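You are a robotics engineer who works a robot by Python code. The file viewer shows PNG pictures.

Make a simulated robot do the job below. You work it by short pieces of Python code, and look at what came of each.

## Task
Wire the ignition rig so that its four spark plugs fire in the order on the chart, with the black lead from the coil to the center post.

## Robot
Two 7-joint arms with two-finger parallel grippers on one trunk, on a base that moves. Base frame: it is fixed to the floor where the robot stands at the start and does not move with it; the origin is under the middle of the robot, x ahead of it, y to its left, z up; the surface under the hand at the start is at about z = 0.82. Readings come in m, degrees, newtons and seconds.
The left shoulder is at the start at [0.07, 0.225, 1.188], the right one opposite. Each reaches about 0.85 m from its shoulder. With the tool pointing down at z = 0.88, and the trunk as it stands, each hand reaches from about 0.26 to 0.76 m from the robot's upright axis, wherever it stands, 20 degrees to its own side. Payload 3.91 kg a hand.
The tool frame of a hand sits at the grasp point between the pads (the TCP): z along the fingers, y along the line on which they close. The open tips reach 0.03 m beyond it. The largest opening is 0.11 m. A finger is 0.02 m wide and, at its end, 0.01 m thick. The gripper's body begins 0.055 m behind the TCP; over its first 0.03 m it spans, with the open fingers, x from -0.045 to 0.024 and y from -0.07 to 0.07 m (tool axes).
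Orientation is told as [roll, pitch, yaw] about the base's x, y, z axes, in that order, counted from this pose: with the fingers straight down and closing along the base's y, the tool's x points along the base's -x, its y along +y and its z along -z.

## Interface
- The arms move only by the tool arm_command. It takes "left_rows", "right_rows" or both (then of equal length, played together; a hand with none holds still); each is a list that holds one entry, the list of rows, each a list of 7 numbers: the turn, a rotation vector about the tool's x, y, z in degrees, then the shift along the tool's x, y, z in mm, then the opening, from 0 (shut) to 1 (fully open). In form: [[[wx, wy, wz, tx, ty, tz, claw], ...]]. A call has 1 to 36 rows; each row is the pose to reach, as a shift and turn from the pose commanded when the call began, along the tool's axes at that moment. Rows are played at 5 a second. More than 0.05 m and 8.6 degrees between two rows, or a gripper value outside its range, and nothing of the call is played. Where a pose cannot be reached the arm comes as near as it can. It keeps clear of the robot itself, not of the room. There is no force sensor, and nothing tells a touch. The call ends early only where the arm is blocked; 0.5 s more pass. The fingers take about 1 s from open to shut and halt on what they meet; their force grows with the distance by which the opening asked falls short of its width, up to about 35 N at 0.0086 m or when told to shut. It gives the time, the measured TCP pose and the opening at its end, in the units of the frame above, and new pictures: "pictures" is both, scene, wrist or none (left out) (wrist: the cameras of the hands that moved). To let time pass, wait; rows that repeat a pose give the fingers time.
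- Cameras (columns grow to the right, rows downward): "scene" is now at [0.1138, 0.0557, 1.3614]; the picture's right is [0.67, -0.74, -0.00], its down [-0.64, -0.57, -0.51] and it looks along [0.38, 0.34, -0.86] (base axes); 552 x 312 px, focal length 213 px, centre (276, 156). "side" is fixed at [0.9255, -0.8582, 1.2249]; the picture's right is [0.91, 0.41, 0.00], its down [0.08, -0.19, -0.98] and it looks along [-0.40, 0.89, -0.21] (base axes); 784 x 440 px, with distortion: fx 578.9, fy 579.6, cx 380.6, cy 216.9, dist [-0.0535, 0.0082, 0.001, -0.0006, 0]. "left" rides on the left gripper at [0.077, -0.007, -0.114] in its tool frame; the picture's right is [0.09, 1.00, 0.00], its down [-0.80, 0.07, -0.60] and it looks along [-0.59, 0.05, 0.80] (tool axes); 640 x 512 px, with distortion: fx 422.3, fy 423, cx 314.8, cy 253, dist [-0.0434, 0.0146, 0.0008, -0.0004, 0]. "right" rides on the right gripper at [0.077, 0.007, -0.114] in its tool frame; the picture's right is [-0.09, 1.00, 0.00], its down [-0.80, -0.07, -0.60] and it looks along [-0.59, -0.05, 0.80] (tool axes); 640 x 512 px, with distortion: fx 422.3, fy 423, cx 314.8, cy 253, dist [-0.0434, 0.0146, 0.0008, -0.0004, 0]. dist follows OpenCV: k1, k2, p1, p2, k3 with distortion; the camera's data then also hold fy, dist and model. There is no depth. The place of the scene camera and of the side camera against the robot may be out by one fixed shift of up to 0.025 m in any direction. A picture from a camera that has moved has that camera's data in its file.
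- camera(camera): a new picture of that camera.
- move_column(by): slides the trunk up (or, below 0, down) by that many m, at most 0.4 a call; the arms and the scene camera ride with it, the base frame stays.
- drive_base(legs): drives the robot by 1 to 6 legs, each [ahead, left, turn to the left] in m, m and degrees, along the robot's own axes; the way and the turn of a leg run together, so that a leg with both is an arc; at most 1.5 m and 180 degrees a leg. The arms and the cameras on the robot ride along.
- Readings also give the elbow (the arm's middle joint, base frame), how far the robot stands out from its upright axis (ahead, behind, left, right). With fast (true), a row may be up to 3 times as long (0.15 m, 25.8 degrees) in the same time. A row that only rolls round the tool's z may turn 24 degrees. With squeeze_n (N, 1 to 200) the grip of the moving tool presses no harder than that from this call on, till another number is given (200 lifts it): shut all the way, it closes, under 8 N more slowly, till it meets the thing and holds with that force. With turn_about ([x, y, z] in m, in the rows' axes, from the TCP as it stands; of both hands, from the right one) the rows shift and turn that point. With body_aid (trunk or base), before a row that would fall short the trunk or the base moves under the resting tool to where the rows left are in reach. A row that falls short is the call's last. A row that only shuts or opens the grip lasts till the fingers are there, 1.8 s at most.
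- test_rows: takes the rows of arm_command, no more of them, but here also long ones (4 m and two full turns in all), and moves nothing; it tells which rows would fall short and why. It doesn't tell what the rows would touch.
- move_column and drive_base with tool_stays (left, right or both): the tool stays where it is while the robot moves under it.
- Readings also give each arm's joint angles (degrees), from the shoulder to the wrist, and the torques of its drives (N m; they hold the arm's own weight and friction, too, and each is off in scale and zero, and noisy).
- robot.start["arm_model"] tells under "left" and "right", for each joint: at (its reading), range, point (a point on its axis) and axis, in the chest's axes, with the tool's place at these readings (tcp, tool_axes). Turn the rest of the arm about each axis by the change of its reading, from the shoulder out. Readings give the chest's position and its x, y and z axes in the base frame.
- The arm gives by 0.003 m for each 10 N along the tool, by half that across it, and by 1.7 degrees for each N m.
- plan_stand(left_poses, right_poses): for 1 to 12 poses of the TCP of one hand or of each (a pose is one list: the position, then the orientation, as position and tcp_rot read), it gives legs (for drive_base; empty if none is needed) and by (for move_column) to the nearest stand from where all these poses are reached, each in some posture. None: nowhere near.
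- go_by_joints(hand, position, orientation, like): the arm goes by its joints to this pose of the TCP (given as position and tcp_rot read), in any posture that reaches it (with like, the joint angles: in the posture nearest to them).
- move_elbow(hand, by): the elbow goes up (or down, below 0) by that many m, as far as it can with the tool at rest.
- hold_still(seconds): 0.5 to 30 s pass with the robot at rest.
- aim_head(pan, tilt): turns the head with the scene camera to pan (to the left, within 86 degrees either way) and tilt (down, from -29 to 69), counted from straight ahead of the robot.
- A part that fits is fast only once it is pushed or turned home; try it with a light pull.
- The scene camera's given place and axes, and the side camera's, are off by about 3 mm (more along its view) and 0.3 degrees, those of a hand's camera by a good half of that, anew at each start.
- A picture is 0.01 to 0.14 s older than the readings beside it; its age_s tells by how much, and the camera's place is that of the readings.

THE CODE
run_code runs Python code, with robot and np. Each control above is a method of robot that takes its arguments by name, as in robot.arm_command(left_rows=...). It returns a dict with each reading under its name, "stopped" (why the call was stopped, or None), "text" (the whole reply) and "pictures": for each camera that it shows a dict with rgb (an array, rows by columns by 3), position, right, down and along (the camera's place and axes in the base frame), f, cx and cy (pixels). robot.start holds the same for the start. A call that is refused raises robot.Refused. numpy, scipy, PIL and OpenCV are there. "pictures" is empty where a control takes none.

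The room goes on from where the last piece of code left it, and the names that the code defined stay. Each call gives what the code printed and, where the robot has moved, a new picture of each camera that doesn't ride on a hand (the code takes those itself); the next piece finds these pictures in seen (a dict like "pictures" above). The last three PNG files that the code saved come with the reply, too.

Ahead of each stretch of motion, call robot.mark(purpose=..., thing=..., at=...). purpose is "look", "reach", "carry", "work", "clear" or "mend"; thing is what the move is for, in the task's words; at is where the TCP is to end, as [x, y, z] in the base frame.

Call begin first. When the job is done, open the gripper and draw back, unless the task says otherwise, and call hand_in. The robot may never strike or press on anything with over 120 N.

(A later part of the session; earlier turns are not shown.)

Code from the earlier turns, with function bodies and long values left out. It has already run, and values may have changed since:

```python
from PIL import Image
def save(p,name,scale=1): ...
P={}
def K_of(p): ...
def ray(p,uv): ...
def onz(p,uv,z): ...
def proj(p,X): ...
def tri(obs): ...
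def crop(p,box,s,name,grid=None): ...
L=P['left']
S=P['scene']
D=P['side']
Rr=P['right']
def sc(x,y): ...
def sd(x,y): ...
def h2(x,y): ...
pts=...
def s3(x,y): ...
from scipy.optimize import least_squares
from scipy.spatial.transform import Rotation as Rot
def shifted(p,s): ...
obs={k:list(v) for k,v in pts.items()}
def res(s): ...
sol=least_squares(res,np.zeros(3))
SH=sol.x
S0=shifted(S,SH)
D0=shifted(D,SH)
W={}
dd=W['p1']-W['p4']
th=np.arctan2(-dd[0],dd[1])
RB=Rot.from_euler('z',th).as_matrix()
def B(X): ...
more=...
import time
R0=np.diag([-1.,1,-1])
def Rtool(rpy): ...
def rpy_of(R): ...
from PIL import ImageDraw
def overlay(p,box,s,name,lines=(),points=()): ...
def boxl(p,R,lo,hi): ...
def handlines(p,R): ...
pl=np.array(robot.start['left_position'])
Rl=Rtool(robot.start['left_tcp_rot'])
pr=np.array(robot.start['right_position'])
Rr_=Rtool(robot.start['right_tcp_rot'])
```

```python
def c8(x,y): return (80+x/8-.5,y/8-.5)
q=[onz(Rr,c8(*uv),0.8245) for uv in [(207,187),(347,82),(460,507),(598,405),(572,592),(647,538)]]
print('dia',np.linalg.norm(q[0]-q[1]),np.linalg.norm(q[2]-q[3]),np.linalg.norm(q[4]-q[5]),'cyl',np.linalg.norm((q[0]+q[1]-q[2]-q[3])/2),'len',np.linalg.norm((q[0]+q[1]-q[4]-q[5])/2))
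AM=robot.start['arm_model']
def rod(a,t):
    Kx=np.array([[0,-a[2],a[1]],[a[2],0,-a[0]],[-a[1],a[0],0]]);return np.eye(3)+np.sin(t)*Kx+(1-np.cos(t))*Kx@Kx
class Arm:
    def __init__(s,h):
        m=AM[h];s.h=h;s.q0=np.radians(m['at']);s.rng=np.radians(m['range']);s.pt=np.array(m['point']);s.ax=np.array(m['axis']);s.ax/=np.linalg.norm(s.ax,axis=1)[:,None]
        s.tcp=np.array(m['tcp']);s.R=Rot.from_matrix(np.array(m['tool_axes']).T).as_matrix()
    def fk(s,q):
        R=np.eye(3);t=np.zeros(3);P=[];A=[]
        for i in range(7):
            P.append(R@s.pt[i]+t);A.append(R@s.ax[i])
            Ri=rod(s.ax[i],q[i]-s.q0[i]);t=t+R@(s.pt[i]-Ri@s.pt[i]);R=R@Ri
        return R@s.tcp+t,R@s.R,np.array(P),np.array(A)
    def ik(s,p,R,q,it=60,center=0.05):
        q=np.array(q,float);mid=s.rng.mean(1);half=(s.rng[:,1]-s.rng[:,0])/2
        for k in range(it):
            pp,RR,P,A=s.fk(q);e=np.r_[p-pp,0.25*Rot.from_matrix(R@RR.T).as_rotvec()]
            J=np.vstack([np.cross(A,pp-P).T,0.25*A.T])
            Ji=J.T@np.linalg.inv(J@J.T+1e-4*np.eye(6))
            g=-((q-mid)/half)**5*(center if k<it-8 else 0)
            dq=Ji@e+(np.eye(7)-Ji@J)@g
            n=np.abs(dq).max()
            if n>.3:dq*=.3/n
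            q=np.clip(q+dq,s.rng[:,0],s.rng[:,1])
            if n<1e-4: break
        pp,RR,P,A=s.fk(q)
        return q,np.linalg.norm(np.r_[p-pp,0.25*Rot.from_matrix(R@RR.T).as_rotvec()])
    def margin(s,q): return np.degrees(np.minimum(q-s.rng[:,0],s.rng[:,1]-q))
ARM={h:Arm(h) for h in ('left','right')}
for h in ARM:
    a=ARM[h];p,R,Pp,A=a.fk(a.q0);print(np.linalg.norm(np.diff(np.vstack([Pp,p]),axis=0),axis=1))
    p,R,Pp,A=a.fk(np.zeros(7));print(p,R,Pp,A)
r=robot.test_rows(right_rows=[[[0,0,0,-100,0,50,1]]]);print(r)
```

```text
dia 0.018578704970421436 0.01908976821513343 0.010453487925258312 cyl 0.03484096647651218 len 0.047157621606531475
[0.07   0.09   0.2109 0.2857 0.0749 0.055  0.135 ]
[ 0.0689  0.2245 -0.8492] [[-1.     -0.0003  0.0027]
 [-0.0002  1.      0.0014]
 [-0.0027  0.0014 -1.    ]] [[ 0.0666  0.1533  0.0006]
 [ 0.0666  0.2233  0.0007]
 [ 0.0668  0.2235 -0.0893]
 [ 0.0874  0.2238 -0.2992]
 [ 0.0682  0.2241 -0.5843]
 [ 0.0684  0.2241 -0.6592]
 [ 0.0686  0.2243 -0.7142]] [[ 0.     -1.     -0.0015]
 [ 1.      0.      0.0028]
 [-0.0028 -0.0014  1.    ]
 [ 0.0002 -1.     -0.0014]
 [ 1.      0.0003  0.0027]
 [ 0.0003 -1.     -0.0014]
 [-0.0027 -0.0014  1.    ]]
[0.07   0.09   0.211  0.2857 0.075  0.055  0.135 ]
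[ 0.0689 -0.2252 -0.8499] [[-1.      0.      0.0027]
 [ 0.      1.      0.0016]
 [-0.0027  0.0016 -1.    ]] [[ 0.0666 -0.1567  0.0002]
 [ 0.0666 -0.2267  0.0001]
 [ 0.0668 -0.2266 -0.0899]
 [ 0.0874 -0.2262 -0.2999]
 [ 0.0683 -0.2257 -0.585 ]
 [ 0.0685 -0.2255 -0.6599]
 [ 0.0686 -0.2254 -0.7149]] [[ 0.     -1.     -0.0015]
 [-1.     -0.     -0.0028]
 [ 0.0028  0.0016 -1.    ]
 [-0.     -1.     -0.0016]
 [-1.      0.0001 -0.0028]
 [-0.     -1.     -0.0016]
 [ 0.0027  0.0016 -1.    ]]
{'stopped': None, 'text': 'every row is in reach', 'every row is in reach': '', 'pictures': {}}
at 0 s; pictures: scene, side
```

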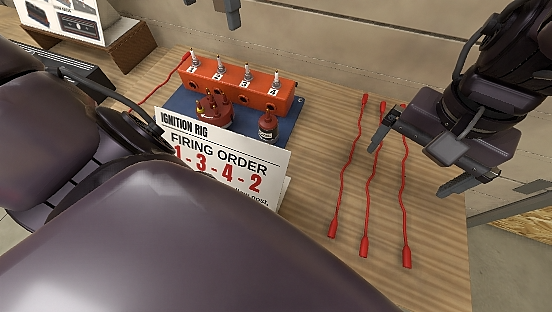

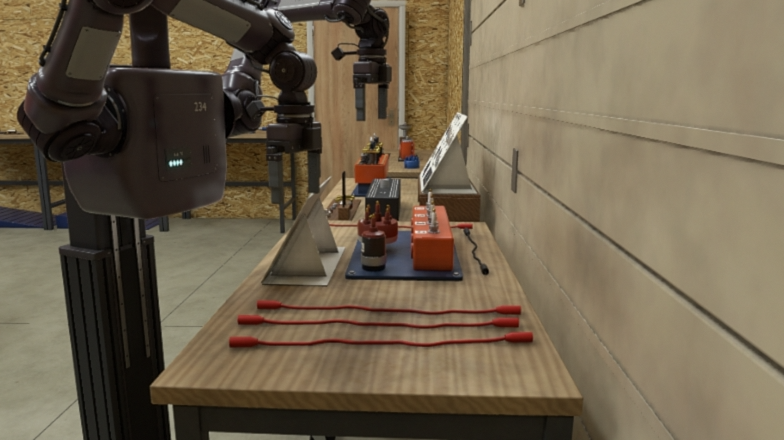

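```python
ZT=0.8155; ZB=ZT+0.0092
DN=np.array([0,0,-1.])
def Rz(d): return Rot.from_euler('z',d,degrees=True).as_matrix()
THB=np.degrees(th)
def Wd(X): return RB@np.array(X,float)
def frame(a,side,phi):
    # a: boot axis (toward the mouth); side: unit normal to a, toward which the fingers point
    f=np.radians(phi);z=np.cos(f)*a+np.sin(f)*side;x=np.sin(f)*a-np.cos(f)*side
    return np.stack([x,np.cross(z,x),z],1)
def grasp_local(phi,depth=0.0075,ell=0.021):
    # mouth of the boot in tool axes
    f=np.radians(phi);a=np.array([np.sin(f),0,np.cos(f)]);n=np.array([-np.cos(f),0,np.sin(f)])
    c=np.array([-.01,0,.03])-depth*n
    s1=-(c[0]+.01)/a[0]; s2=min((.03-c[2])/max(a[2],1e-6),(.01-c[0])/a[0])
    return c+a*((s1+s2)/2+ell),a
def pick_pose(m,a,phi,**k):
    R=frame(np.array(a,float),DN,phi);ml,_=grasp_local(phi,**k);return np.array(m)-R@ml,R
def place_pose(m,az,phi,ml=None):
    R=frame(DN,np.array([np.cos(np.radians(az)),np.sin(np.radians(az)),0]),phi)
    if ml is None: ml,_=grasp_local(phi)
    return np.array(m)-R@ml,R
# everything below in bench axes
POST=dict(p1=[.604,.478,.965],p2=[.604,.3836,.965],p3=[.604,.289,.965],p4=[.604,.195,.965],coil=[.465,.165,.955],cen=[.464,.336,.955],BR=[.490,.310,.94],BL=[.490,.363,.94],FR=[.438,.310,.94],FL=[.438,.363,.94])
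POST={k:np.array(v) for k,v in POST.items()}
def dbox(X,lo,hi):
    d=np.maximum(np.array(lo)-X,X-np.array(hi));return np.linalg.norm(np.maximum(d,0),axis=1)+np.minimum(d.max(1),0)
def dchart(X):
    a=np.array([.245,ZT]);b=np.array([.338,1.012]);Y=X[:,[0,2]];t=np.clip((Y-a)@(b-a)/((b-a)@(b-a)),0,1);d=np.linalg.norm(Y-a-t[:,None]*(b-a),axis=1)
    dw=np.maximum(np.maximum(.055-X[:,1],X[:,1]-.386),0)
    return np.minimum(np.hypot(d,dw),dbox(X,(.30,.07,ZT),(.355,.37,.92)))
def envd(X,posts=True):
    d=dict(table=dbox(X,(.185,-.41,.75),(.80,2,ZT)),wall=.815-X[:,0],chart=dchart(X),block=dbox(X,(.558,.148,ZT),(.649,.526,.908)),
      cap=dbox(X,(.42,.293,ZT),(.508,.38,.905)),coilb=dbox(X,(.44,.14,ZT),(.49,.19,.925)),amp=dbox(X,(.36,.80,ZT),(.52,1.2,.93)),stand=dbox(X,(.59,.76,ZT),(.80,1.2,1.12)))
    if posts:
        for k,v in POST.items(): d[k]=dbox(X,v-[.002,.002,.04],v+[.002,.002,-.003])-.003
    return d
HS=np.array([[0,y,z,.024] for y in (-.04,0,.04) for z in (-.072,-.085)]+[[-.025,0,-.08,.022],[0,0,-.12,.037],[.088,0,-.123,.021],[.055,0,-.125,.01]])
def spheres(h,q,ch):
    p,R,Pp,A=ARM[h].fk(q);o,Rc=ch
    S_=[np.r_[Pp[1]+(Pp[3]-Pp[1])*t,.055] for t in (.35,.65,1)]+[np.r_[Pp[3]+(Pp[4]-Pp[3])*t,.045] for t in (.25,.5,.75,1)]+[np.r_[Pp[5]+A[5]*s,.038] for s in (-.02,.02)]+[np.r_[Pp[6]-0*A[6],.036]]
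    S_=np.array(S_);H=HS.copy();H[:,:3]=p+HS[:,:3]@R.T;S_=np.vstack([S_,H]);loc=S_.copy();S_[:,:3]=o+S_[:,:3]@Rc.T
    return S_,loc
def chest(u,w,psi,z): return np.array([u,w,z]),Rz(psi)
def clear(h,q,ch):
    S_,loc=spheres(h,q,ch);d={k:(v-S_[:,3]).min() for k,v in envd(S_[:,:3]).items()}
    d['chest']=(dbox(loc[2:,:3],(-.13,-.15,-.25),(.17,.15,.07))-loc[2:,3]).min()
    d['head']=(dbox(loc[2:,:3],(-.05,-.09,.07),(.16,.09,.27))-loc[2:,3]).min()
    k=min(d,key=d.get);return d[k],k
def armarm(ql,qr,ch):
    a,_=spheres('left',ql,ch);b,_=spheres('right',qr,ch)
    return (np.linalg.norm(a[:,None,:3]-b[None,:,:3],axis=2)-a[:,3,None]-b[None,:,3]).min()
def toch(ch,p,R): return ch[1].T@(p-ch[0]),ch[1].T@R
rng=np.random.default_rng(0)
def sols(h,ch,pose,n=25):
    a=ARM[h];p,R=toch(ch,*pose);out=[]
    for i in range(n):
        q,e=a.ik(p,R,rng.uniform(a.rng[:,0],a.rng[:,1])*.8,it=50)
        if e<1e-3 and all(np.abs(q-o[1]).max()>.3 for o in out): out.append((a.margin(q).min(),q,clear(h,q,ch)))
    return sorted(out,key=lambda o:-o[0])
def show(nm,h,ch,pose,n=25,top=3):
    print(nm,h)
    for m,q,c in sols(h,ch,pose,n)[:top]: print('   ',np.degrees(q).round(),round(m),round(c[0],3),c[1],'elbow',(ch[0]+ch[1]@ARM[h].fk(q)[2][3]).round(2))
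t0=time.time()
for z in (1.19,1.33):
    ch=chest(0.03,-.12,0,z);print('=====',z)
    show('far','right',ch,pick_pose([.755,-.16,ZB],[1,0,0],45))
    show('near','left',ch,pick_pose([.24,-.16,ZB],[-1,0,0],60))
    ch=chest(0.03,.3,0,z)
    show('BR','right',ch,place_pose(POST['BR']-[0,0,.028],90,45))
    show('FL','left',ch,place_pose(POST['FL']-[0,0,.028],-90,45))
    show('p4','left',ch,place_pose(POST['p4']-[0,0,.028],-30,60))
    show('p1','right',ch,place_pose(POST['p1']-[0,0,.028],60,60))
    show('bkR','right',ch,pick_pose([.722,.16,ZB],[0,-1,0],75))
    show('bkL','left',ch,pick_pose([.714,.572,ZB],[0,1,0],50))
print(time.time()-t0)
```

```text
===== 1.19
far right
    [ 59.  17. -72.  67. -31. -52. -83.] 40 0.047 table elbow [ 0.35 -0.41  1.05]
    [ 71.  16. -88.  66. -38. -44. -64.] 39 0.047 table elbow [ 0.37 -0.41  1.09]
    [  48.   14.  -56.   69.  -19.  -58. -107.] 37 0.047 table elbow [ 0.32 -0.4   1.  ]
near left
BR right
    [  93.   45. -103.  108.  -37.   18.   68.] 36 0.014 coil elbow [ 0.32 -0.13  1.2 ]
    [ 69.  44. -73. 105. -58.  11.  58.] 26 0.014 coil elbow [ 0.31 -0.12  1.12]
    [ 54.  38. -52. 103. -72.   2.  52.] 12 0.014 coil elbow [ 0.3  -0.1   1.05]
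FL left
    [ 73.  64. -80. 120. -51.  17.  58.] 24 0.055 chart elbow [0.24 0.78 1.15]
    [ 51.  59. -53. 118. -65.  12.  53.] 19 0.055 chart elbow [0.24 0.77 1.09]
    [-52. 130.  31. 122. -11.  24.  73.] 14 0.055 chart elbow [0.27 0.75 1.3 ]
p4 left
    [ 57.  24. -73. 104. -24. -54.  83.] 40 0.01 FR elbow [0.34 0.63 1.04]
    [ 35.  16. -53. 105. -14. -58.  50.] 39 0.01 FR elbow [0.28 0.59 0.96]
    [ 23.   6. -44. 105.  -4. -60.  26.] 29 -0.022 chart elbow [0.23 0.54 0.92]
p1 right
    [ 81.  19. -96.  90. -20. -13.  88.] 42 0.01 BR elbow [ 0.38 -0.01  1.15]
    [ 68.  19. -78.  89. -30. -17.  75.] 42 0.01 BR elbow [ 0.37 -0.01  1.08]
    [ 49.  12. -53.  87. -42. -27.  56.] 35 -0.028 chart elbow [0.33 0.03 1.  ]
bkR right
bkL left
    [ 65.  -2. -43.  18.  -9. -91. -63.] 16 0.001 block elbow [0.38 0.5  1.08]
    [ 65.  -4. -44.  16.  13. -90. -83.] 14 0.001 block elbow [0.37 0.49 1.08]
    [ 79. -14. 135.  14.  16.  76. 123.] 9 0.001 block elbow [0.38 0.47 1.12]
===== 1.33
far right
    [ 50.   5. -77.  42.  -8. -38. -99.] 28 0.047 table elbow [ 0.33 -0.36  1.14]
    [  43.    3.  -63.   43.   -0.  -39. -117.] 26 0.047 table elbow [ 0.31 -0.35  1.12]
    [  63.    3. -106.   41.  -19.  -31.  -63.] 26 0.047 table elbow [ 0.36 -0.34  1.19]
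near left
    [ 57.   4. -99.  79. -80.  -1. 165.] 4 0.067 table elbow [0.35 0.11 1.17]
    [  90.  -14. -144.   89.  -28.   30. -164.] 3 0.067 table elbow [0.38 0.02 1.32]
    [ -10.  -12.  -33.   91.    4. -114.   31.] 1 -0.016 chest elbow [0.06 0.03 1.04]
BR right
    [ 58.  40. -82.  93. -45.   8.  43.] 39 0.014 coil elbow [ 0.3 -0.1  1.2]
    [ 38.  33. -52.  89. -64.  -4.  31.] 20 0.014 coil elbow [ 0.27 -0.08  1.13]
    [  93.   31. -135.   96.   -6.   18.   70.] 12 0.014 coil elbow [ 0.36 -0.07  1.33]
FL left
    [ 60.  57. -90. 106. -39.  11.  42.] 38 0.055 chart elbow [0.25 0.76 1.24]
    [ 43.  55. -68. 105. -50.   7.  36.] 34 0.055 chart elbow [0.23 0.76 1.2 ]
    [ 30.  50. -49. 103. -60.   2.  31.] 24 0.055 chart elbow [0.21 0.74 1.16]
p4 left
    [  69.   19. -111.   90.    4.  -44.   91.] 36 0.01 FR elbow [0.37 0.6  1.22]
    [ 23.  13. -58.  90.   7. -40.  31.] 36 0.006 chart elbow [0.22 0.58 1.06]
    [  2. -10. -30.  90.   5. -37. -10.] 13 -0.012 chest elbow [0.13 0.46 1.04]
p1 right
    [ 55.  15. -85.  75. -15. -11.  60.] 38 0.01 BR elbow [0.34 0.02 1.16]
    [ 42.  12. -65.  74. -24. -15.  44.] 35 0.01 BR elbow [0.3  0.03 1.12]
    [ 30.   4. -45.  73. -31. -22.  25.] 27 0.01 BR elbow [0.26 0.07 1.08]
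bkR right
bkL left
9.865983486175537
at 0 s; pictures: none, as the robot has not moved
```

```python
from scipy.optimize import minimize
def hand_pose(h,q,ch):
    p,R,_,_=ARM[h].fk(q);return ch[0]+ch[1]@p,ch[1]@R
def perr(h,q,ch,pose):
    p,R=hand_pose(h,q,ch);return np.r_[p-pose[0],.25*Rot.from_matrix(R@pose[1].T).as_rotvec()]
def best(h,ch,pose,seeds):
    a=ARM[h];p,R=toch(ch,*pose);out=[]
    for s in seeds:
        q,e=a.ik(p,R,np.radians(s),it=45)
        if e<1e-3:
            c=clear(h,q,ch);out.append((min(a.margin(q).min(),c[0]*600),q,c))
    return max(out,key=lambda o:o[0]) if out else None
seeds=[[60,20,-80,70,-20,-40,-80],[60,20,-80,70,-20,-40,80],[30,30,-50,90,-40,-60,60],[30,30,-50,90,-40,-60,-60],[60,40,-100,90,-60,0,140],[60,40,-100,90,-60,0,-140],[10,20,-10,90,0,-100,0]]
t0=time.time()
for far,near in (('right','left'),('left','right')):
  print('far',far)
  out=[]
  sg=1 if far=='right' else -1
  for psi in (0,20,40,60):
    for dw in (-.15,0,.15,.3,.45):
      for u in (-.05,.04):
        for z in (1.22,1.34):
          ch=chest(u,-.16-sg*dw,sg*psi,z)
          f=best(far,ch,pick_pose([.755,-.16,ZB],[1,0,0],45),seeds[:2])
          if f is None: continue
          n=best(near,ch,pick_pose([.24,-.16,ZB],[-1,0,0],58),seeds[2:])
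          if n is None: continue
          qq={far:f[1],near:n[1]}
          out.append((round(min(f[0],n[0])),sg*psi,round(ch[0][1],2),u,z,round(f[0]),round(n[0]),round(armarm(qq['left'],qq['right'],ch),3),np.degrees(f[1]).round(),np.degrees(n[1]).round()))
  for o in sorted(out,key=lambda o:-o[0])[:12]: print(*o)
print(time.time()-t0)
```

```text
far right
8 20 -0.31 0.04 1.22 28 8 0.082 [  81.    7. -113.   56.  -50.  -37.  -22.] [  89.   12. -116.  103.  -76.   23.  157.]
7 0 -0.16 0.04 1.34 21 7 0.029 [ 53.  -2. -87.  35. -10. -37. -87.] [  58.   10. -103.   84.  -77.    2.  163.]
6 0 -0.16 -0.05 1.22 10 6 0.0 [  65.  -13.  -63.   14.  -14.  -34. -109.] [  83.    9. -108.   87.  -78.   26.  166.]
6 20 -0.31 -0.05 1.22 24 6 0.048 [ 65.   1. -72.  26. -23. -44. -83.] [  92.    0. -121.   80.  -78.   34.  144.]
6 20 -0.31 0.04 1.34 26 6 0.062 [ 52.   3. -82.  35. -11. -47. -78.] [  68.    9. -115.   81.  -78.    9.  144.]
6 40 -0.31 0.04 1.22 28 6 0.112 [  80.   40. -108.   81.  -56.  -48.  -14.] [  92.  -15. -120.   84.  -78.   32.  144.]
5 0 -0.01 0.04 1.22 28 5 0.063 [ 59.  33. -78.  76. -28. -42. -81.] [  92.  -18. -119.   82.  -53.   37. -165.]
5 40 -0.46 0.04 1.22 28 5 0.109 [ 58.  17. -65.  51. -31. -67. -65.] [  96.   -1. -128.   83.  -79.   32.  125.]
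4 20 -0.16 0.04 1.22 28 4 0.095 [  84.   36. -114.   84.  -41.  -43.  -30.] [  82.  -11. -109.   87.  -78.   24.  168.]
3 0 -0.01 0.04 1.34 28 3 0.019 [ 53.  23. -87.  55. -11. -32. -87.] [  54.  -20. -100.   48.  -81.    4.  159.]
3 20 -0.16 0.04 1.34 28 3 0.067 [ 48.  32. -83.  66. -11. -48. -75.] [  61.  -15. -111.   64.  -81.    8.  151.]
2 40 -0.46 0.04 1.34 7 2 0.045 [ 54.  -5. -65.   9.  -2. -45. -87.] [  73.   -5. -125.   57.  -82.   17.  113.]
far left
8 -20 -0.01 0.04 1.22 28 8 0.108 [ 58.  15. -72.  62. -30. -62. -70.] [  89.   12. -116.  102.  -76.   24.  158.]
7 0 -0.16 0.04 1.34 22 7 0.029 [ 53.  -1. -87.  36. -10. -37. -87.] [  58.   10. -103.   83.  -77.    2.  164.]
6 0 -0.16 -0.05 1.22 11 6 0.001 [  65.  -12.  -65.   15.  -16.  -33. -106.] [  83.    9. -108.   86.  -78.   26.  166.]
6 -20 -0.01 -0.05 1.22 21 6 0.048 [ 65.   1. -72.  26. -23. -44. -83.] [  92.   -0. -121.   79.  -78.   34.  144.]
6 -20 -0.01 0.04 1.34 26 6 0.062 [ 52.   3. -82.  36. -11. -47. -78.] [  68.    8. -115.   81.  -78.    9.  144.]
6 -40 -0.01 0.04 1.22 28 6 0.112 [  80.   41. -108.   81.  -55.  -48.  -14.] [  92.  -16. -120.   83.  -78.   32.  144.]
5 -40 0.14 0.04 1.22 28 5 0.077 [  79.    9. -109.   42.  -56.  -36.  -17.] [  96.   -2. -128.   82.  -79.   32.  125.]
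4 0 -0.31 0.04 1.22 27 4 0.073 [  86.   27. -120.   76.  -27.  -30.  -47.] [  92.  -19. -119.   82.  -53.   37. -165.]
4 -20 -0.16 0.04 1.22 28 4 0.094 [  84.   36. -114.   84.  -41.  -43.  -31.] [  82.  -12. -109.   87.  -78.   25.  168.]
2 0 -0.31 0.04 1.34 28 2 0.018 [ 53.  23. -87.  55. -11. -32. -87.] [  54.  -21. -100.   47.  -81.    4.  159.]
2 -20 -0.16 0.04 1.34 28 2 0.066 [ 48.  32. -83.  66. -11. -48. -75.] [  61.  -15. -111.   63.  -82.    9.  151.]
1 0 -0.31 -0.05 1.22 28 1 -0.003 [ 65.  17. -78.  43. -27. -28. -89.] [  80.  -22. -109.   51.  -82.   33.  162.]
18.45854687690735
at 0 s; pictures: none, as the robot has not moved
```

```python
def opt_post(h,ch,pose,q0):
    a=ARM[h];p,R=toch(ch,*pose)
    q,e=a.ik(p,R,q0,it=40)
    return q,e
def selfmotion(h,ch,pose,q,step=.06,n=70):
    a=ARM[h];p,R=toch(ch,*pose);out=[]
    for sg in (1,-1):
        qq=q.copy();prev=None
        for i in range(n):
            pp,RR,P_,A=a.fk(qq);J=np.vstack([np.cross(A,pp-P_).T,.25*A.T]);v=np.linalg.svd(J)[2][-1]
            if prev is None: v=v*sg*np.sign(v[2])
            elif v@prev<0: v=-v
            prev=v;qq,e=a.ik(p,R,qq+step*v,it=3,center=0)
            if e>1e-3 or a.margin(qq).min()<.5: break
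            out.append(qq)
    return out+[q]
def best2(h,ch,pose,seeds,cw=600):
    a=ARM[h];res=[];allq=[]
    for s in seeds:
        q,e=opt_post(h,ch,pose,np.radians(s))
        if e>1e-3 or any(np.abs(q-o).max()<.15 for o in allq): continue
        qs=selfmotion(h,ch,pose,q,.1,30);allq+=qs
        qs=sorted(qs,key=lambda q:-a.margin(q).min())[:12:2]
        for q in qs:
            c=clear(h,q,ch);res.append((min(a.margin(q).min(),c[0]*cw),q,c))
    return max(res,key=lambda o:o[0]) if res else None
t0=time.time()
sd_near=[[89,12,-116,102,-76,24,150],[30,30,-50,90,-40,-60,60],[10,20,-10,90,0,-100,0],[100,30,-140,90,-30,40,150],[60,40,-100,90,-60,0,-140]]
for phi in (50,60,70):
  out=[]
  for psi in (0,-20,-40,-60):
    for w in (-.25,-.1,.05,.2):
      for u in (-.12,-.04,.04):
        for z in (1.22,1.32,1.42):
          ch=chest(u,w,psi,z)
          n=best2('right',ch,pick_pose([.24,-.16,ZB],[-1,0,0],phi),sd_near)
          if n: out.append((round(n[0]),psi,u,w,z,np.degrees(n[1]).round(),n[2][1]))
  print(phi)
  for o in sorted(out,key=lambda o:-o[0])[:10]: print(*o)
print(time.time()-t0)
```

```text
50
20 0 0.04 0.05 1.42 [  62.   28. -125.   76.  -64.   17.  139.] table
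19 0 0.04 -0.1 1.42 [  60.    6. -124.   67.  -63.   22.  153.] table
18 0 0.04 0.2 1.42 [  61.   42. -126.   69.  -66.   17.  118.] table
17 0 -0.04 0.05 1.42 [  64.   17. -129.   56.  -67.   31.  131.] table
17 0 0.04 0.05 1.32 [  79.   35. -130.   99.  -65.   20.  149.] table
17 0 -0.12 0.2 1.42 [ 35.   8.  -4.  20.  48. -98. -55.] table
17 -20 -0.04 0.2 1.42 [ 36.  -5. -21.  20.  49. -98. -55.] chest
16 0 -0.04 -0.1 1.32 [  78.    7. -126.   74.  -66.   36.  156.] table
15 0 -0.04 -0.1 1.42 [  61.   -5. -132.   44.  -66.   38.  143.] table
15 0 -0.12 0.05 1.42 [ 37.   4.   8.  17. -64. -98.  59.] table
60
25 0 0.04 0.05 1.42 [  62.   35. -122.   87.  -59.    3.  142.] table
24 0 0.04 0.2 1.42 [  61.   52. -122.   82.  -60.    5.  121.] table
22 0 -0.04 -0.1 1.42 [  63.    5. -123.   62.  -62.   18.  150.] table
22 0 -0.04 0.05 1.42 [  65.   27. -123.   72.  -62.   14.  137.] table
21 0 -0.04 0.2 1.42 [  64.   41. -123.   65.  -63.   15.  117.] table
19 0 0.04 0.05 1.32 [  79.   42. -128.  108.  -63.    7.  153.] table
18 0 -0.12 -0.1 1.32 [  81.    3. -129.   65.  -63.   35.  153.] table
18 0 0.04 -0.1 1.42 [  56.   14. -113.   77.  -65.    1.  154.] table
18 0 -0.12 0.05 1.42 [  66.   14. -128.   47.  -66.   28.  128.] table
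18 0 -0.04 0.05 1.32 [  83.   34. -129.   93.  -64.   18.  147.] table
70
31 0 0.04 0.2 1.42 [  57.   61. -116.   91.  -53.   -7.  119.] table
28 0 0.04 0.05 1.42 [  58.   42. -117.   96.  -56.  -12.  142.] table
27 0 -0.04 0.05 1.42 [  65.   34. -120.   83.  -57.   -0.  140.] table
27 0 -0.04 0.2 1.42 [  64.   50. -120.   78.  -56.    3.  119.] table
27 -20 -0.12 0.2 1.42 [ 35.   4. -11.  32. -48. -84.  32.] chest
25 0 -0.12 0.05 1.42 [  67.   24. -121.   64.  -59.   11.  134.] table
25 0 -0.12 0.2 1.42 [  66.   38. -121.   58.  -59.   14.  115.] table
24 -20 0.04 0.2 1.42 [  67.   33. -122.   77.  -60.   -1.  117.] table
23 0 -0.12 -0.1 1.42 [  65.    3. -122.   53.  -61.   14.  146.] table
23 -20 0.04 0.05 1.42 [  65.   17. -123.   82.  -61.   -3.  138.] table
92.13441443443298
at 0 s; pictures: none, as the robot has not moved
```

```python
ST=dict(robot.start)
def upd(r):
    for k,v in r.items():
        if k not in('pictures','text'): ST[k]=v
    return r
def base_b():
    x,y,hd=ST['robot x, y, heading'];b=B([x,y,0]);return b[0],b[1],hd-THB
def leg_to(u,w,psi):
    u0,w0,p0=base_b();d=Rz(-p0)@np.array([u-u0,w-w0,0]);t=np.radians(psi-p0)
    k=1 if abs(t)<1e-6 else (t/2)/np.sin(t/2)
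    d=k*Rz(-np.degrees(t)/2)@d
    return [float(d[0]),float(d[1]),float(psi-p0)]
def tobench(p,sh=None):
    q=dict(p)
    q['position']=B(np.array(p['position'])+(0 if sh is None else sh))
    for k in('right','down','along'): q[k]=B(p[k])
    return q
PICS=[]
def cur(h): return B(ST[h+'_position']),RB.T@Rtool(ST[h+'_tcp_rot'])
def snap(c):
    p=robot.camera(camera=c)['pictures'][c];q=tobench(p,SH if c in('scene','side') else None);q['cam']=c
    if c in('left','right'): q['tcp']=cur(c)
    q['id']=len(PICS);PICS.append(q);return q
for c in('left','right'):
    q=tobench(P[c]);q['cam']=c;q['tcp']=cur(c);q['id']=len(PICS);PICS.append(q)
leg=leg_to(-.15,.26,0);print(leg)
robot.mark(purpose='look',thing='firing order chart',at=list(map(float,Wd([.225,.26,1.08]))))
r=upd(robot.drive_base(legs=[leg]));print(r['text']);print(base_b())
a1=snap('right');a2=snap('left');save(a1,'a.png',2);save(a2,'b.png',2)
```

```text
[-0.19685852449278862, 0.2293716133486622, 20.625935289367153]
time: 2.7
left_position: [-0.0627, 0.6868, 1.2003]
left_tcp_rot: [-0.1, 0.1, 20.4]
left_opening: 0.1099
left_joint angles: [13.1, 145.2, 1.4, 110.8, -83.9, 56.4, 107.9]
left_joint torques: [4.99, 8.96, 4.65, -6.82, -0.02, -0.04, -0.08]
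left_elbow: [-0.3457, 0.5769, 1.4349]
right_position: [0.1127, 0.3233, 1.0784]
right_tcp_rot: [-0.2, 0.0, 20.4]
right_opening: 0.1099
right_joint angles: [135.7, 14.1, -106.7, 111.0, -68.7, 39.5, -172.2]
right_joint torques: [10.67, 4.75, 5.32, -5.54, 0.03, -0.08, 0.0]
right_elbow: [0.1208, 0.0247, 1.3937]
trunk travel left (down, up): [-0.683, 0.257]
robot x, y, heading: [-0.2384, 0.1878, 20.0]
stands out: [0.421, 0.265, 0.475, 0.341]
chest position: [-0.2363, 0.1932, 1.1879]
chest axes: [[0.9379, 0.3469, -0.0026], [-0.3469, 0.9379, -0.0018], [0.0018, 0.0026, 1.0]]
head pan, tilt: [41.9, 59.2]
(np.float64(-0.15650959962629507), np.float64(0.2600156634220654), np.float64(-0.725935289367154))
at 3 s; pictures: scene, side, a.png, b.png
```

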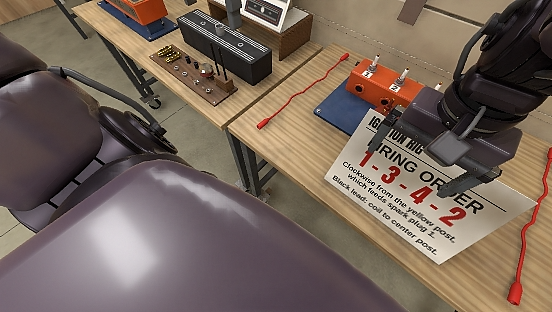

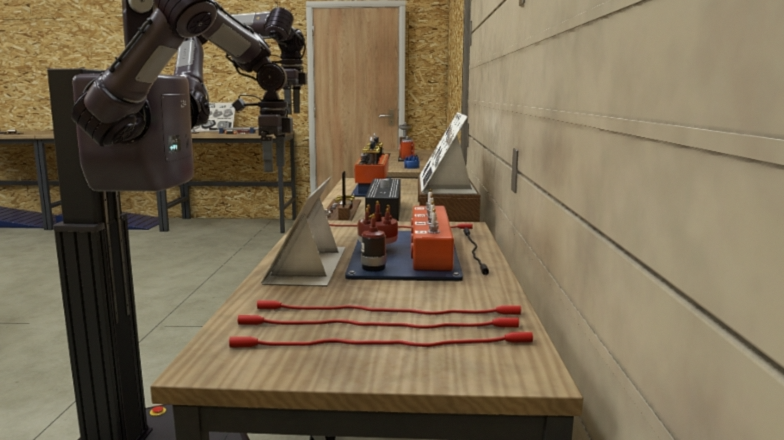

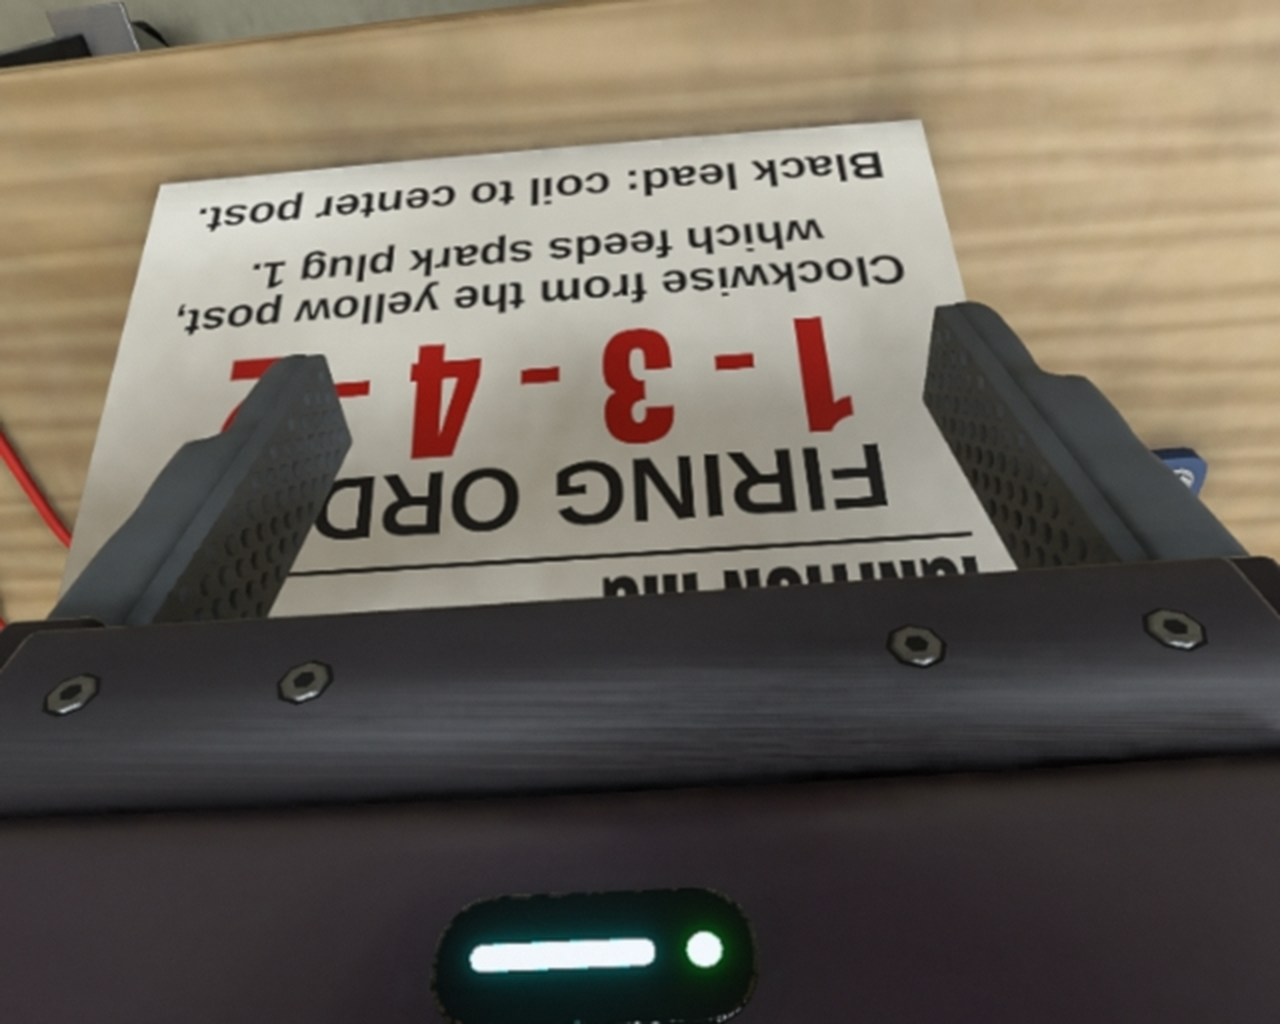

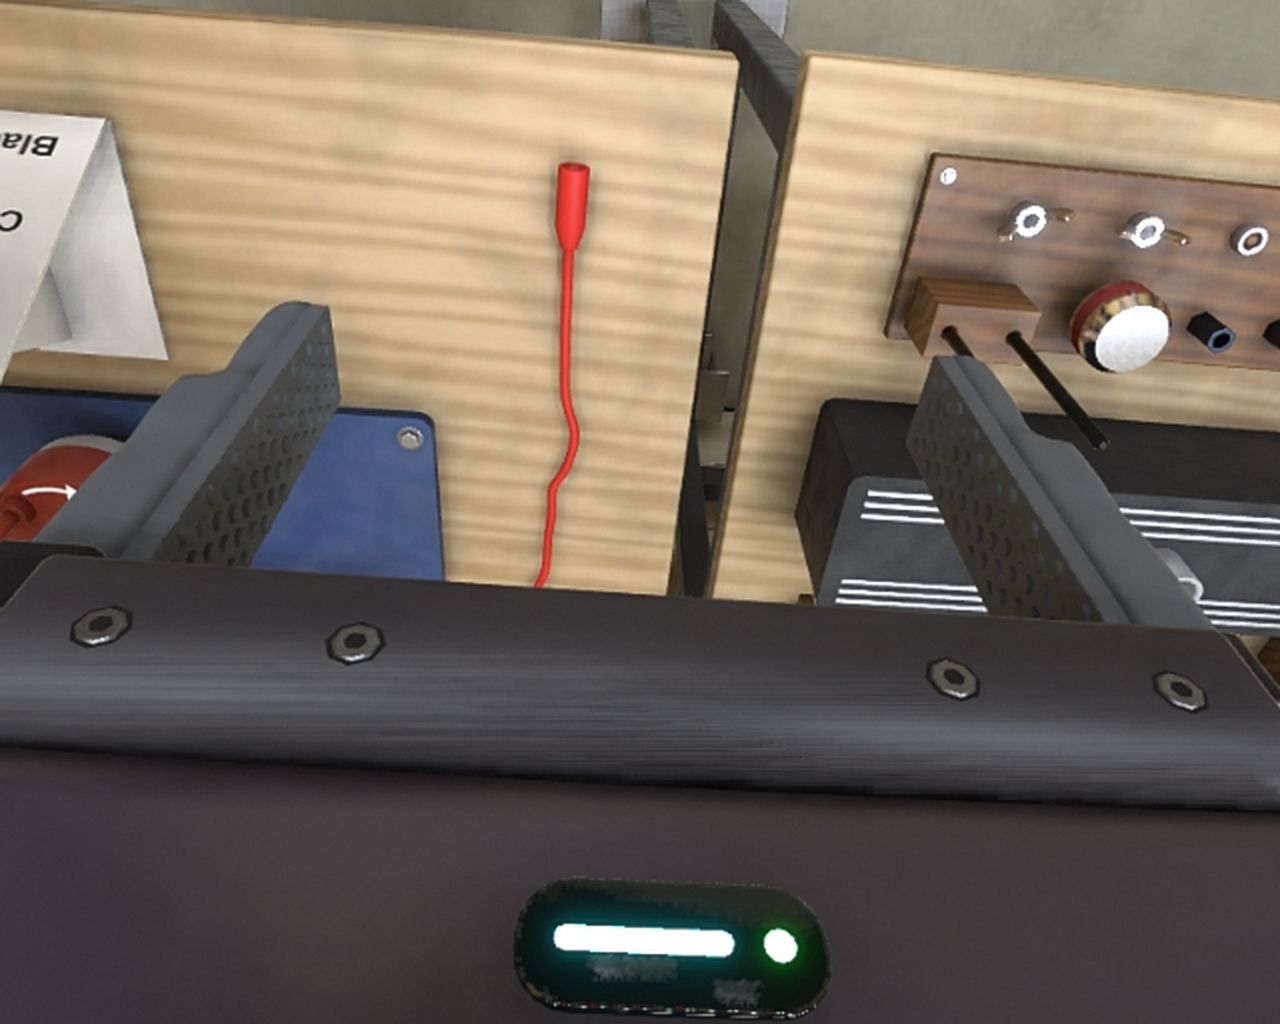

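```python
sc1=snap('scene');sd1=snap('side')
print('red4 near',onz(a2,h2(574,168),ZB),onz(a2,h2(568,250),ZB),'chart',onz(a2,h2(107,119),ZT),onz(a1,h2(921,121),ZT),onz(a1,h2(162,184),ZT))
print('bolt',onz(a2,h2(410,437),.829),'leg',onz(a2,h2(603,20),0.005),onz(a2,h2(786,20),0.005),'bench corner',onz(a2,h2(738,56),ZT))
L0=PICS[0]
print('edge',[onz(L0,h2(*uv),ZT) for uv in [(560,586),(900,512),(1275,432)]])
crop(sd1,(40,340,300,440),5,'a.png',20)
sd_g=[[60,20,-80,70,-20,-40,-80],[60,20,-80,70,-20,-40,80],[65,0,-43,40,-9,-80,-63],[65,0,-43,40,-9,-80,63],[90,10,-110,40,-60,-20,0]]
for u,z in ((.08,1.19),(.08,1.26),(.11,1.26)):
    ch=chest(u,.345,0,z);print(u,z)
    l=best2('left',ch,pick_pose([.714,.572,ZB],[0,1,0],58),sd_g,6000);r_=best2('right',ch,pick_pose([.722,.16,ZB],[0,-1,0],72),sd_g,6000)
    for o,h in((l,'left'),(r_,'right')):
        if o: print(np.degrees(o[1]).round(),round(o[0]),o[2],(ch[0]+ARM[h].fk(o[1])[2][3]).round(2))
    if l and r_: print(armarm(l[1],r_[1],ch))
```

```text
red4 near [0.2353 0.6361 0.8247] [0.2824 0.6345 0.8247] chart [0.2298 0.3744 0.8155] [0.2318 0.3839 0.8155] [0.2258 0.0534 0.8155]
bolt [0.4177 0.533  0.829 ] leg [0.2504 0.6299 0.005 ] [0.2295 0.8791 0.005 ] bench corner [0.1727 0.7201 0.8155]
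edge [array([0.7962, 0.1073, 0.8155]), array([0.7946, 0.3719, 0.8155]), array([0.7949, 0.6341, 0.8155])]
0.08 1.19
[  63.   -1.  -26.   26.  -69. -100.  -10.] 6 (np.float64(0.001019963299326191), 'block') [0.42 0.56 1.07]
[ 61.  -2. -15.  29. -65. -96. -16.] 19 (np.float64(0.01028484324209162), 'block') [0.42 0.14 1.06]
0.10866965072161769
0.08 1.26
[ 54.   1. -36.  32. -35. -92. -36.] 6 (np.float64(0.0010199867843509666), 'block') [0.4  0.56 1.1 ]
[ 54.  -1. -24.  31. -37. -88. -38.] 22 (np.float64(0.010284850884741709), 'block') [0.4  0.13 1.1 ]
0.09569103764177928
0.11 1.26
[ 55.   2. -33.  32. -66. -93.  -7.] 6 (np.float64(0.0010199855055743022), 'block') [0.43 0.57 1.1 ]
[ 51.   0. -21.  38. -59. -91. -18.] 23 (np.float64(0.010284732059846105), 'block') [0.42 0.12 1.09]
0.10889662265111286
at 3 s; pictures: a.png
```

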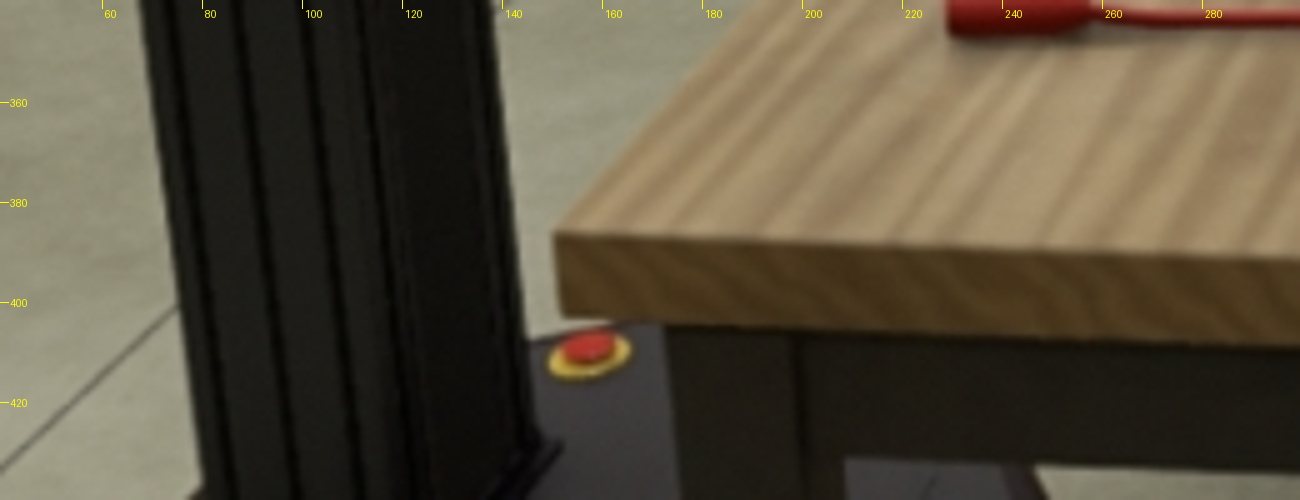

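```python
from scipy.interpolate import PchipInterpolator
from scipy.spatial.transform import Slerp
X,e=tri([(S0,s3(1590,556)),(D0,(515,170))]);print('wall plate',B(X),e)
for z in(.25,.3,.35): print('base front',onz(sd1,(243,436),z),'estop',onz(sd1,(157,412),z))
def chest_now():
    return B(ST['chest position']),RB.T@Rot.from_matrix(np.array(ST['chest axes']).T).as_matrix()
def qnow(h): return np.radians(ST[h+'_joint angles'])
def ang(Ra,Rb): return np.degrees(Rot.from_matrix(Ra.T@Rb).magnitude())
def make_path(way,v=.04,w=7.,start=None,ease=True):
    # way: {hand:[(p,R,opening m),...]} same count; v,w may be lists per segment
    n=len(next(iter(way.values())));full={h:[(start[h] if start else cur(h)+(OPEN[h],))]+list(x) for h,x in way.items()}
    v=np.broadcast_to(v,n);w=np.broadcast_to(w,n)
    T=[max(max(np.linalg.norm(x[i+1][0]-x[i][0])/v[i],ang(x[i][1],x[i+1][1])/w[i],.3) for x in full.values()) for i in range(n)]
    t=np.r_[0,np.cumsum(T)];N=int(np.ceil(t[-1]))
    while True:
        s=np.arange(1,N+1)/N
        if ease and N>=5:
            wt=np.ones(N);wt[0]=.55;wt[-1]=.45;s=np.cumsum(wt)/wt.sum()
        s=np.minimum(s*t[-1],t[-1]);out={};ok=True
        for h,x in full.items():
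            pp=PchipInterpolator(t,np.array([a[0] for a in x]))(s);RR=Slerp(t,Rot.from_matrix([a[1] for a in x]))(s).as_matrix();oo=np.interp(s,t,[a[2] for a in x])
            out[h]=list(zip(pp,RR,oo));seq=[x[0]]+out[h]
            for a,b in zip(seq,seq[1:]):
                if np.linalg.norm(a[0]-b[0])>.049 or ang(a[1],b[1])>8.4: ok=False
        if ok: return out
        N+=1
OPEN=dict(left=.11,right=.11)
def rows_of(path,start=None):
    kw={}
    for h,x in path.items():
        p0,R0_=(start[h][:2] if start else cur(h))
        kw[h+'_rows']=[[[float(a) for a in np.r_[np.degrees(Rot.from_matrix(R0_.T@R).as_rotvec()),1000*R0_.T@(p-p0),np.clip(o/.11,0,1)]] for p,R,o in x]]
    return kw
def sim(path,q0=None,ch=None,verbose=True,every=3):
    ch=ch or chest_now();q={h:(q0[h] if q0 else qnow(h)).copy() for h in ARM};N=len(next(iter(path.values())));worst={h:(9,'') for h in ARM};aa=9
    for i in range(N):
        line=f'{i:2d}'
        for h,x in path.items():
            q[h],e=ARM[h].ik(*toch(ch,x[i][0],x[i][1]),q[h],it=14,center=.03);c=clear(h,q[h],ch)
            if c[0]<worst[h][0]: worst[h]=(round(c[0],3),c[1],i)
            line+=f' {h[0]} {np.degrees(q[h]).round().astype(int)} e{e*1000:.0f} {c[0]:.3f} {c[1]}'
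        d=armarm(q['left'],q['right'],ch);aa=min(aa,d)
        if verbose and (i%every==0 or i==N-1): print(line,f'aa {d:.3f}')
    print('N',N,worst,'armarm',round(aa,3));return q
def status():
    ch=chest_now();print('t',ST['time'],'stopped',ST['stopped'],'base',np.round(base_b(),3),'chest z',round(ch[0][2],3))
    for h in ARM: print(h,cur(h)[0],'open',ST[h+'_opening'],'q',ST[h+'_joint angles'],'elbow',B(ST[h+'_elbow']).round(2))
def play(path,**k):
    r=upd(robot.arm_command(**rows_of(path),**k))
    for h,x in path.items():
        OPEN[h]=x[-1][2];print(h,'err mm',((cur(h)[0]-x[-1][0])*1000).round(1),'deg',round(ang(cur(h)[1],x[-1][1]),2))
    status();LAST.update(r=r);return r
LAST={}
def test(path): print(robot.test_rows(**rows_of(path))['text'])
def mark(purpose,thing,p): robot.mark(purpose=purpose,thing=thing,at=[float(a) for a in Wd(p)])
def gbj(h,pose,like):
    r=upd(robot.go_by_joints(hand=h,position=[float(a) for a in Wd(pose[0])],orientation=[float(a) for a in rpy_of(RB@pose[1])],like=[float(a) for a in like]));status();return r
PHI=dict(left=58,right=72)
pk=dict(left=pick_pose([.714,.572,ZB],[0,1,0],58),right=pick_pose([.722,.16,ZB],[0,-1,0],72))
chS=chest(.10,.335,0,1.26)
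hov={h:(np.array([.62,pk[h][0][1],1.12]),pk[h][1]) for h in pk}
qh={}
for h in pk:
    for s in ([60,10,-50,70,-30,-80,-40],[70,20,-70,70,-50,-60,-20]):
        q,e=ARM[h].ik(*toch(chS,*hov[h]),np.radians(s));print(h,np.degrees(q).round(),e,clear(h,q,chS))
    qs=selfmotion(h,chS,hov[h],q,.15,20)
    for x in sorted(qs,key=lambda x:x[2])[::3]: print('    ',np.degrees(x).round(),(chS[0]+ARM[h].fk(x)[2][3]).round(2))
```

```text
wall plate [ 0.5756 -0.4302  1.0434] [138.9, 138.9]
base front [0.0687 0.3472 0.25  ] estop [-0.2399  0.4565  0.25  ]
base front [0.0936 0.2714 0.3   ] estop [-0.1993  0.3751  0.3   ]
base front [0.1185 0.1955 0.35  ] estop [-0.1586  0.2936  0.35  ]
left [  48.   11.  -29.   98.   -4. -115.  -77.] 0.17521411440339058 (np.float64(0.0863572810193142), 'wall')
left [  47.    9.  -25.   98.   -9. -115.  -74.] 0.17688700217102013 (np.float64(0.08677607038777937), 'wall')
     [  47.    9.  -25.   98.   -9. -115.  -74.] [0.4  0.59 1.07]
right [  47.   -0.  -22.   96.   -3. -115.  -74.] 0.16933785430408352 (np.float64(0.027064104413661104), 'chart')
right [  46.   -3.  -19.   96.   -7. -115.  -71.] 0.1706449489455835 (np.float64(0.02295073563838356), 'chart')
     [  46.   -3.  -19.   96.   -7. -115.  -71.] [0.39 0.13 1.07]
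at 3 s; pictures: none, as the robot has not moved
```

```python
Sb=tobench(S0);Db=tobench(D0)
def uz(p,uv):
    o,v=ray(p,uv);return o[[0,2]],v[[0,2]]
for a in (sd(1700,515),(770,277)):
  for b in (s3(800,3),s3(1430,128)):
    o1,v1=uz(Db,a);o2,v2=uz(Sb,b);t=np.linalg.solve(np.c_[v1,-v2],o2-o1);print(o1+v1*t[0])
for U,Z in((.10,1.26),(.10,1.30),(.12,1.30)):
  chS=chest(U,.335,0,Z)
  for h in pk:
    for nm,pose in(('hov',(np.array([.69,pk[h][0][1],Z-.26]),pk[h][1])),('pick',pk[h])):
        q,e=ARM[h].ik(*toch(chS,*pose),np.radians([60,0,-30,40,-30,-90,-40]));print(U,Z,nm,h,np.degrees(q).round(),round(e,4),clear(h,q,chS))
        if e<1e-3 and Z==1.30 and U==.10:
            qs=selfmotion(h,chS,pose,q,.15,30)
            for x in sorted(qs,key=lambda x:x[4])[::3]: print('    ',np.degrees(x).round(),(chS[0]+ARM[h].fk(x)[2][3]).round(2))
```

```text
[0.8201 1.0357]
[0.8368 1.0236]
[ 3.404  -0.1735]
[ 4.4987 -0.7116]
0.1 1.26 hov left [  43.    9.  -28.   76.  -11. -115.  -66.] 0.0403 (np.float64(0.04764285326804598), 'wall')
0.1 1.26 pick left [ 47.   5. -32.  45. -36. -98. -36.] 0.0 (np.float64(0.0010200886283896898), 'block')
0.1 1.26 hov right [  42.   -1.  -19.   75.  -12. -115.  -65.] 0.0324 (np.float64(0.0017932192041992395), 'chart')
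0.1 1.26 pick right [ 48.  -1. -22.  42. -38. -94. -37.] 0.0 (np.float64(0.010284921634370357), 'block')
0.1 1.3 hov left [  43.    9.  -28.   76.  -11. -115.  -66.] 0.0403 (np.float64(0.04764285326804598), 'wall')
0.1 1.3 pick left [ 49.   4. -38.  35. -32. -89. -36.] 0.0 (np.float64(0.001019999651209455), 'block')
     [ 65.  -5. -56.   6. -56. -67. -12.] [0.44 0.51 1.18]
     [ 58.   1. -45.  21. -51. -80. -18.] [0.43 0.55 1.15]
     [ 51.   3. -39.  32. -38. -88. -31.] [0.41 0.56 1.12]
     [ 46.   4. -38.  39. -20. -91. -47.] [0.4  0.57 1.11]
     [ 44.   4. -39.  42.  -1. -92. -64.] [0.39 0.56 1.1 ]
     [ 44.   2. -41.  40.  18. -91. -81.] [0.39 0.55 1.1 ]
     [ 45.  -2. -41.  33.  36. -88. -97.] [0.39 0.53 1.1 ]
     [  49.   -9.  -36.   23.   50.  -81. -111.] [0.4  0.5  1.12]
     [  58.  -16.  -20.    3.   55.  -65. -118.] [0.42 0.47 1.17]
0.1 1.3 hov right [  42.   -1.  -19.   75.  -12. -115.  -65.] 0.0324 (np.float64(0.033425052787408795), 'chart')
0.1 1.3 pick right [ 49.  -1. -27.  34. -33. -85. -39.] 0.0 (np.float64(0.01028479525361084), 'block')
     [ 64.  -5. -43.   9. -54. -66. -16.] [0.44 0.15 1.18]
     [ 59.  -3. -36.  19. -50. -74. -21.] [0.43 0.13 1.16]
     [ 51.  -1. -29.  31. -38. -83. -34.] [0.41 0.12 1.13]
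     [ 46.  -1. -27.  38. -21. -87. -50.] [0.4  0.13 1.11]
     [ 44.  -3. -27.  40.  -2. -89. -67.] [0.39 0.13 1.1 ]
     [ 44.  -5. -28.  39.  17. -88. -84.] [0.39 0.14 1.1 ]
     [  46.   -9.  -27.   33.   35.  -85. -100.] [0.39 0.16 1.11]
     [  51.  -14.  -20.   22.   48.  -77. -114.] [0.4  0.19 1.13]
     [  62.  -18.   -4.    3.   54.  -62. -121.] [0.43 0.2  1.18]
0.12 1.3 hov left [  40.   11.  -29.   82.   -8. -115.  -68.] 0.0535 (np.float64(0.04329693952696947), 'wall')
0.12 1.3 pick left [ 44.   6. -35.  45. -35. -94. -34.] 0.0 (np.float64(0.001020053669469046), 'block')
0.12 1.3 hov right [  39.    0.  -21.   81.   -8. -115.  -67.] 0.0452 (np.float64(0.027956682548008017), 'chart')
0.12 1.3 pick right [ 44.   1. -25.  43. -37. -90. -36.] 0.0 (np.float64(0.010284886931236713), 'block')
at 3 s; pictures: none, as the robot has not moved
```

```python
def Ry(d): return Rot.from_euler('y',d,degrees=True).as_matrix()
def Rx(d): return Rot.from_euler('x',d,degrees=True).as_matrix()
chS=chest(.095,.335,0,1.28)
hov={h:(np.array([.665,pk[h][0][1]+(.0 if h=='left' else -.01),1.12]),Ry(-38)@pk[h][1]) for h in pk}
qh={}
for h in pk:
    q,e=ARM[h].ik(*toch(chS,*hov[h]),np.radians([60,0,-30,40,-30,-90,-40]));print(h,np.degrees(q).round(),round(e,4),clear(h,q,chS));qh[h]=q
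start={h:hov[h]+(.11,) for h in pk}
way={h:[(pk[h][0]+[0,0,.10],Ry(-10)@pk[h][1],.045),(pk[h][0]+[0,0,.03],pk[h][1],.04),(pk[h][0],pk[h][1],.04)] for h in pk}
path=make_path(way,start=start);qg=sim(path,qh,chS,every=2)
pl=dict(left=place_pose(POST['cen']+[0,0,.015],-90,58),right=place_pose(POST['coil']+[0,0,.015],80,72))
def midR(Ra,Rb,t): return Slerp([0,1],Rot.from_matrix([Ra,Rb]))(t).as_matrix()
way={h:[(pk[h][0]+[0,0,.05],midR(pk[h][1],pl[h][1],.05),0),(np.array([.70,pk[h][0][1]*.85+pl[h][0][1]*.15,1.04]),midR(pk[h][1],pl[h][1],.5),0),(np.array([.60,pk[h][0][1]*.6+pl[h][0][1]*.4,1.11]),midR(pk[h][1],pl[h][1],.85),0),(pl[h][0]+[0,0,.05],pl[h][1],0),(pl[h][0]-[0,0,.04],pl[h][1],0)] for h in pk}
path=make_path(way,start={h:pk[h]+(0,) for h in pk});sim(path,qg,chS,every=2);
```

```text
left [  37.   20.  -29.  107.  -26. -115.  -36.] 0.0 (np.float64(0.13207152902224342), 'wall')
right [  33.   10.  -22.  109.  -28. -110.  -40.] 0.0 (np.float64(-0.025617553254232043), 'chart')
 0 l [  37   19  -30  103  -25 -114  -38] e0 0.118 wall r [  34    9  -22  104  -28 -109  -41] e0 -0.024 chart aa 0.102
 2 l [  39   15  -30   86  -24 -110  -42] e0 0.074 wall r [  37    5  -22   86  -26 -106  -45] e0 -0.011 chart aa 0.094
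 4 l [  42   10  -31   68  -24 -105  -46] e0 0.046 p1 r [  40    2  -22   67  -25 -102  -48] e0 0.007 chart aa 0.091
 6 l [ 46   5 -34  46 -22 -97 -48] e0 0.007 block r [ 46  -1 -23  44 -23 -94 -51] e0 0.019 block aa 0.090
 7 l [ 47   4 -36  42 -21 -94 -48] e0 0.001 block r [ 47  -1 -25  40 -22 -90 -50] e0 0.010 block aa 0.090
N 8 {'left': (np.float64(0.001), 'block', 7), 'right': (np.float64(-0.024), 'chart', 0)} armarm 0.09
 0 l [ 45   5 -32  47 -23 -97 -48] e0 0.011 block r [ 45  -1 -21  46 -24 -94 -50] e0 0.022 block aa 0.100
 2 l [  42    3  -15   61  -28 -106  -54] e0 0.038 wall r [  42   -4   -5   59  -28 -103  -54] e0 0.016 chart aa 0.159
 4 l [  41   -3    1   69  -28 -112  -63] e0 0.041 wall r [  41  -11   12   69  -29 -109  -62] e0 0.012 chart aa 0.232
 6 l [  42  -10   13   74  -23 -115  -72] e12 0.042 wall r [  43  -19   26   76  -26 -114  -70] e0 0.022 chart aa 0.205
 8 l [  44  -16   21   80  -14 -115  -83] e40 0.045 wall r [  45  -23   35   84  -16 -115  -83] e30 0.033 chart aa 0.159
10 l [  43  -22   26   92   -3 -115  -93] e88 0.047 chest r [  43  -23   34   96    7 -115 -101] e97 0.023 chart aa 0.127
12 l [  38  -23   26  105   10 -115 -103] e156 0.029 chest r [  40  -23   38  108   18 -115 -111] e178 0.012 chart aa 0.125
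14 l [  23  -23   13  119   23 -115 -108] e176 -0.033 chest r [  35  -23   43  122   20 -115 -116] e254 -0.009 chart aa 0.128
16 l [   3  -23   -3  128   40 -115 -116] e133 -0.057 chest r [  31  -23   55  133   19 -115 -125] e332 -0.017 chart aa 0.150
18 l [  -4  -23   -4  124   49 -115 -129] e112 -0.050 chest r [  29  -23   62  131   17 -115 -132] e341 -0.015 chart aa 0.152
20 l [  -6  -23   -1  116   57 -115 -143] e94 -0.037 chest r [  25  -23   64  120   18 -115 -141] e297 -0.031 chest aa 0.150
N 21 {'left': (np.float64(-0.057), 'chest', 16), 'right': (np.float64(-0.031), 'chest', 20)} armarm 0.1
at 3 s; pictures: none, as the robot has not moved
```

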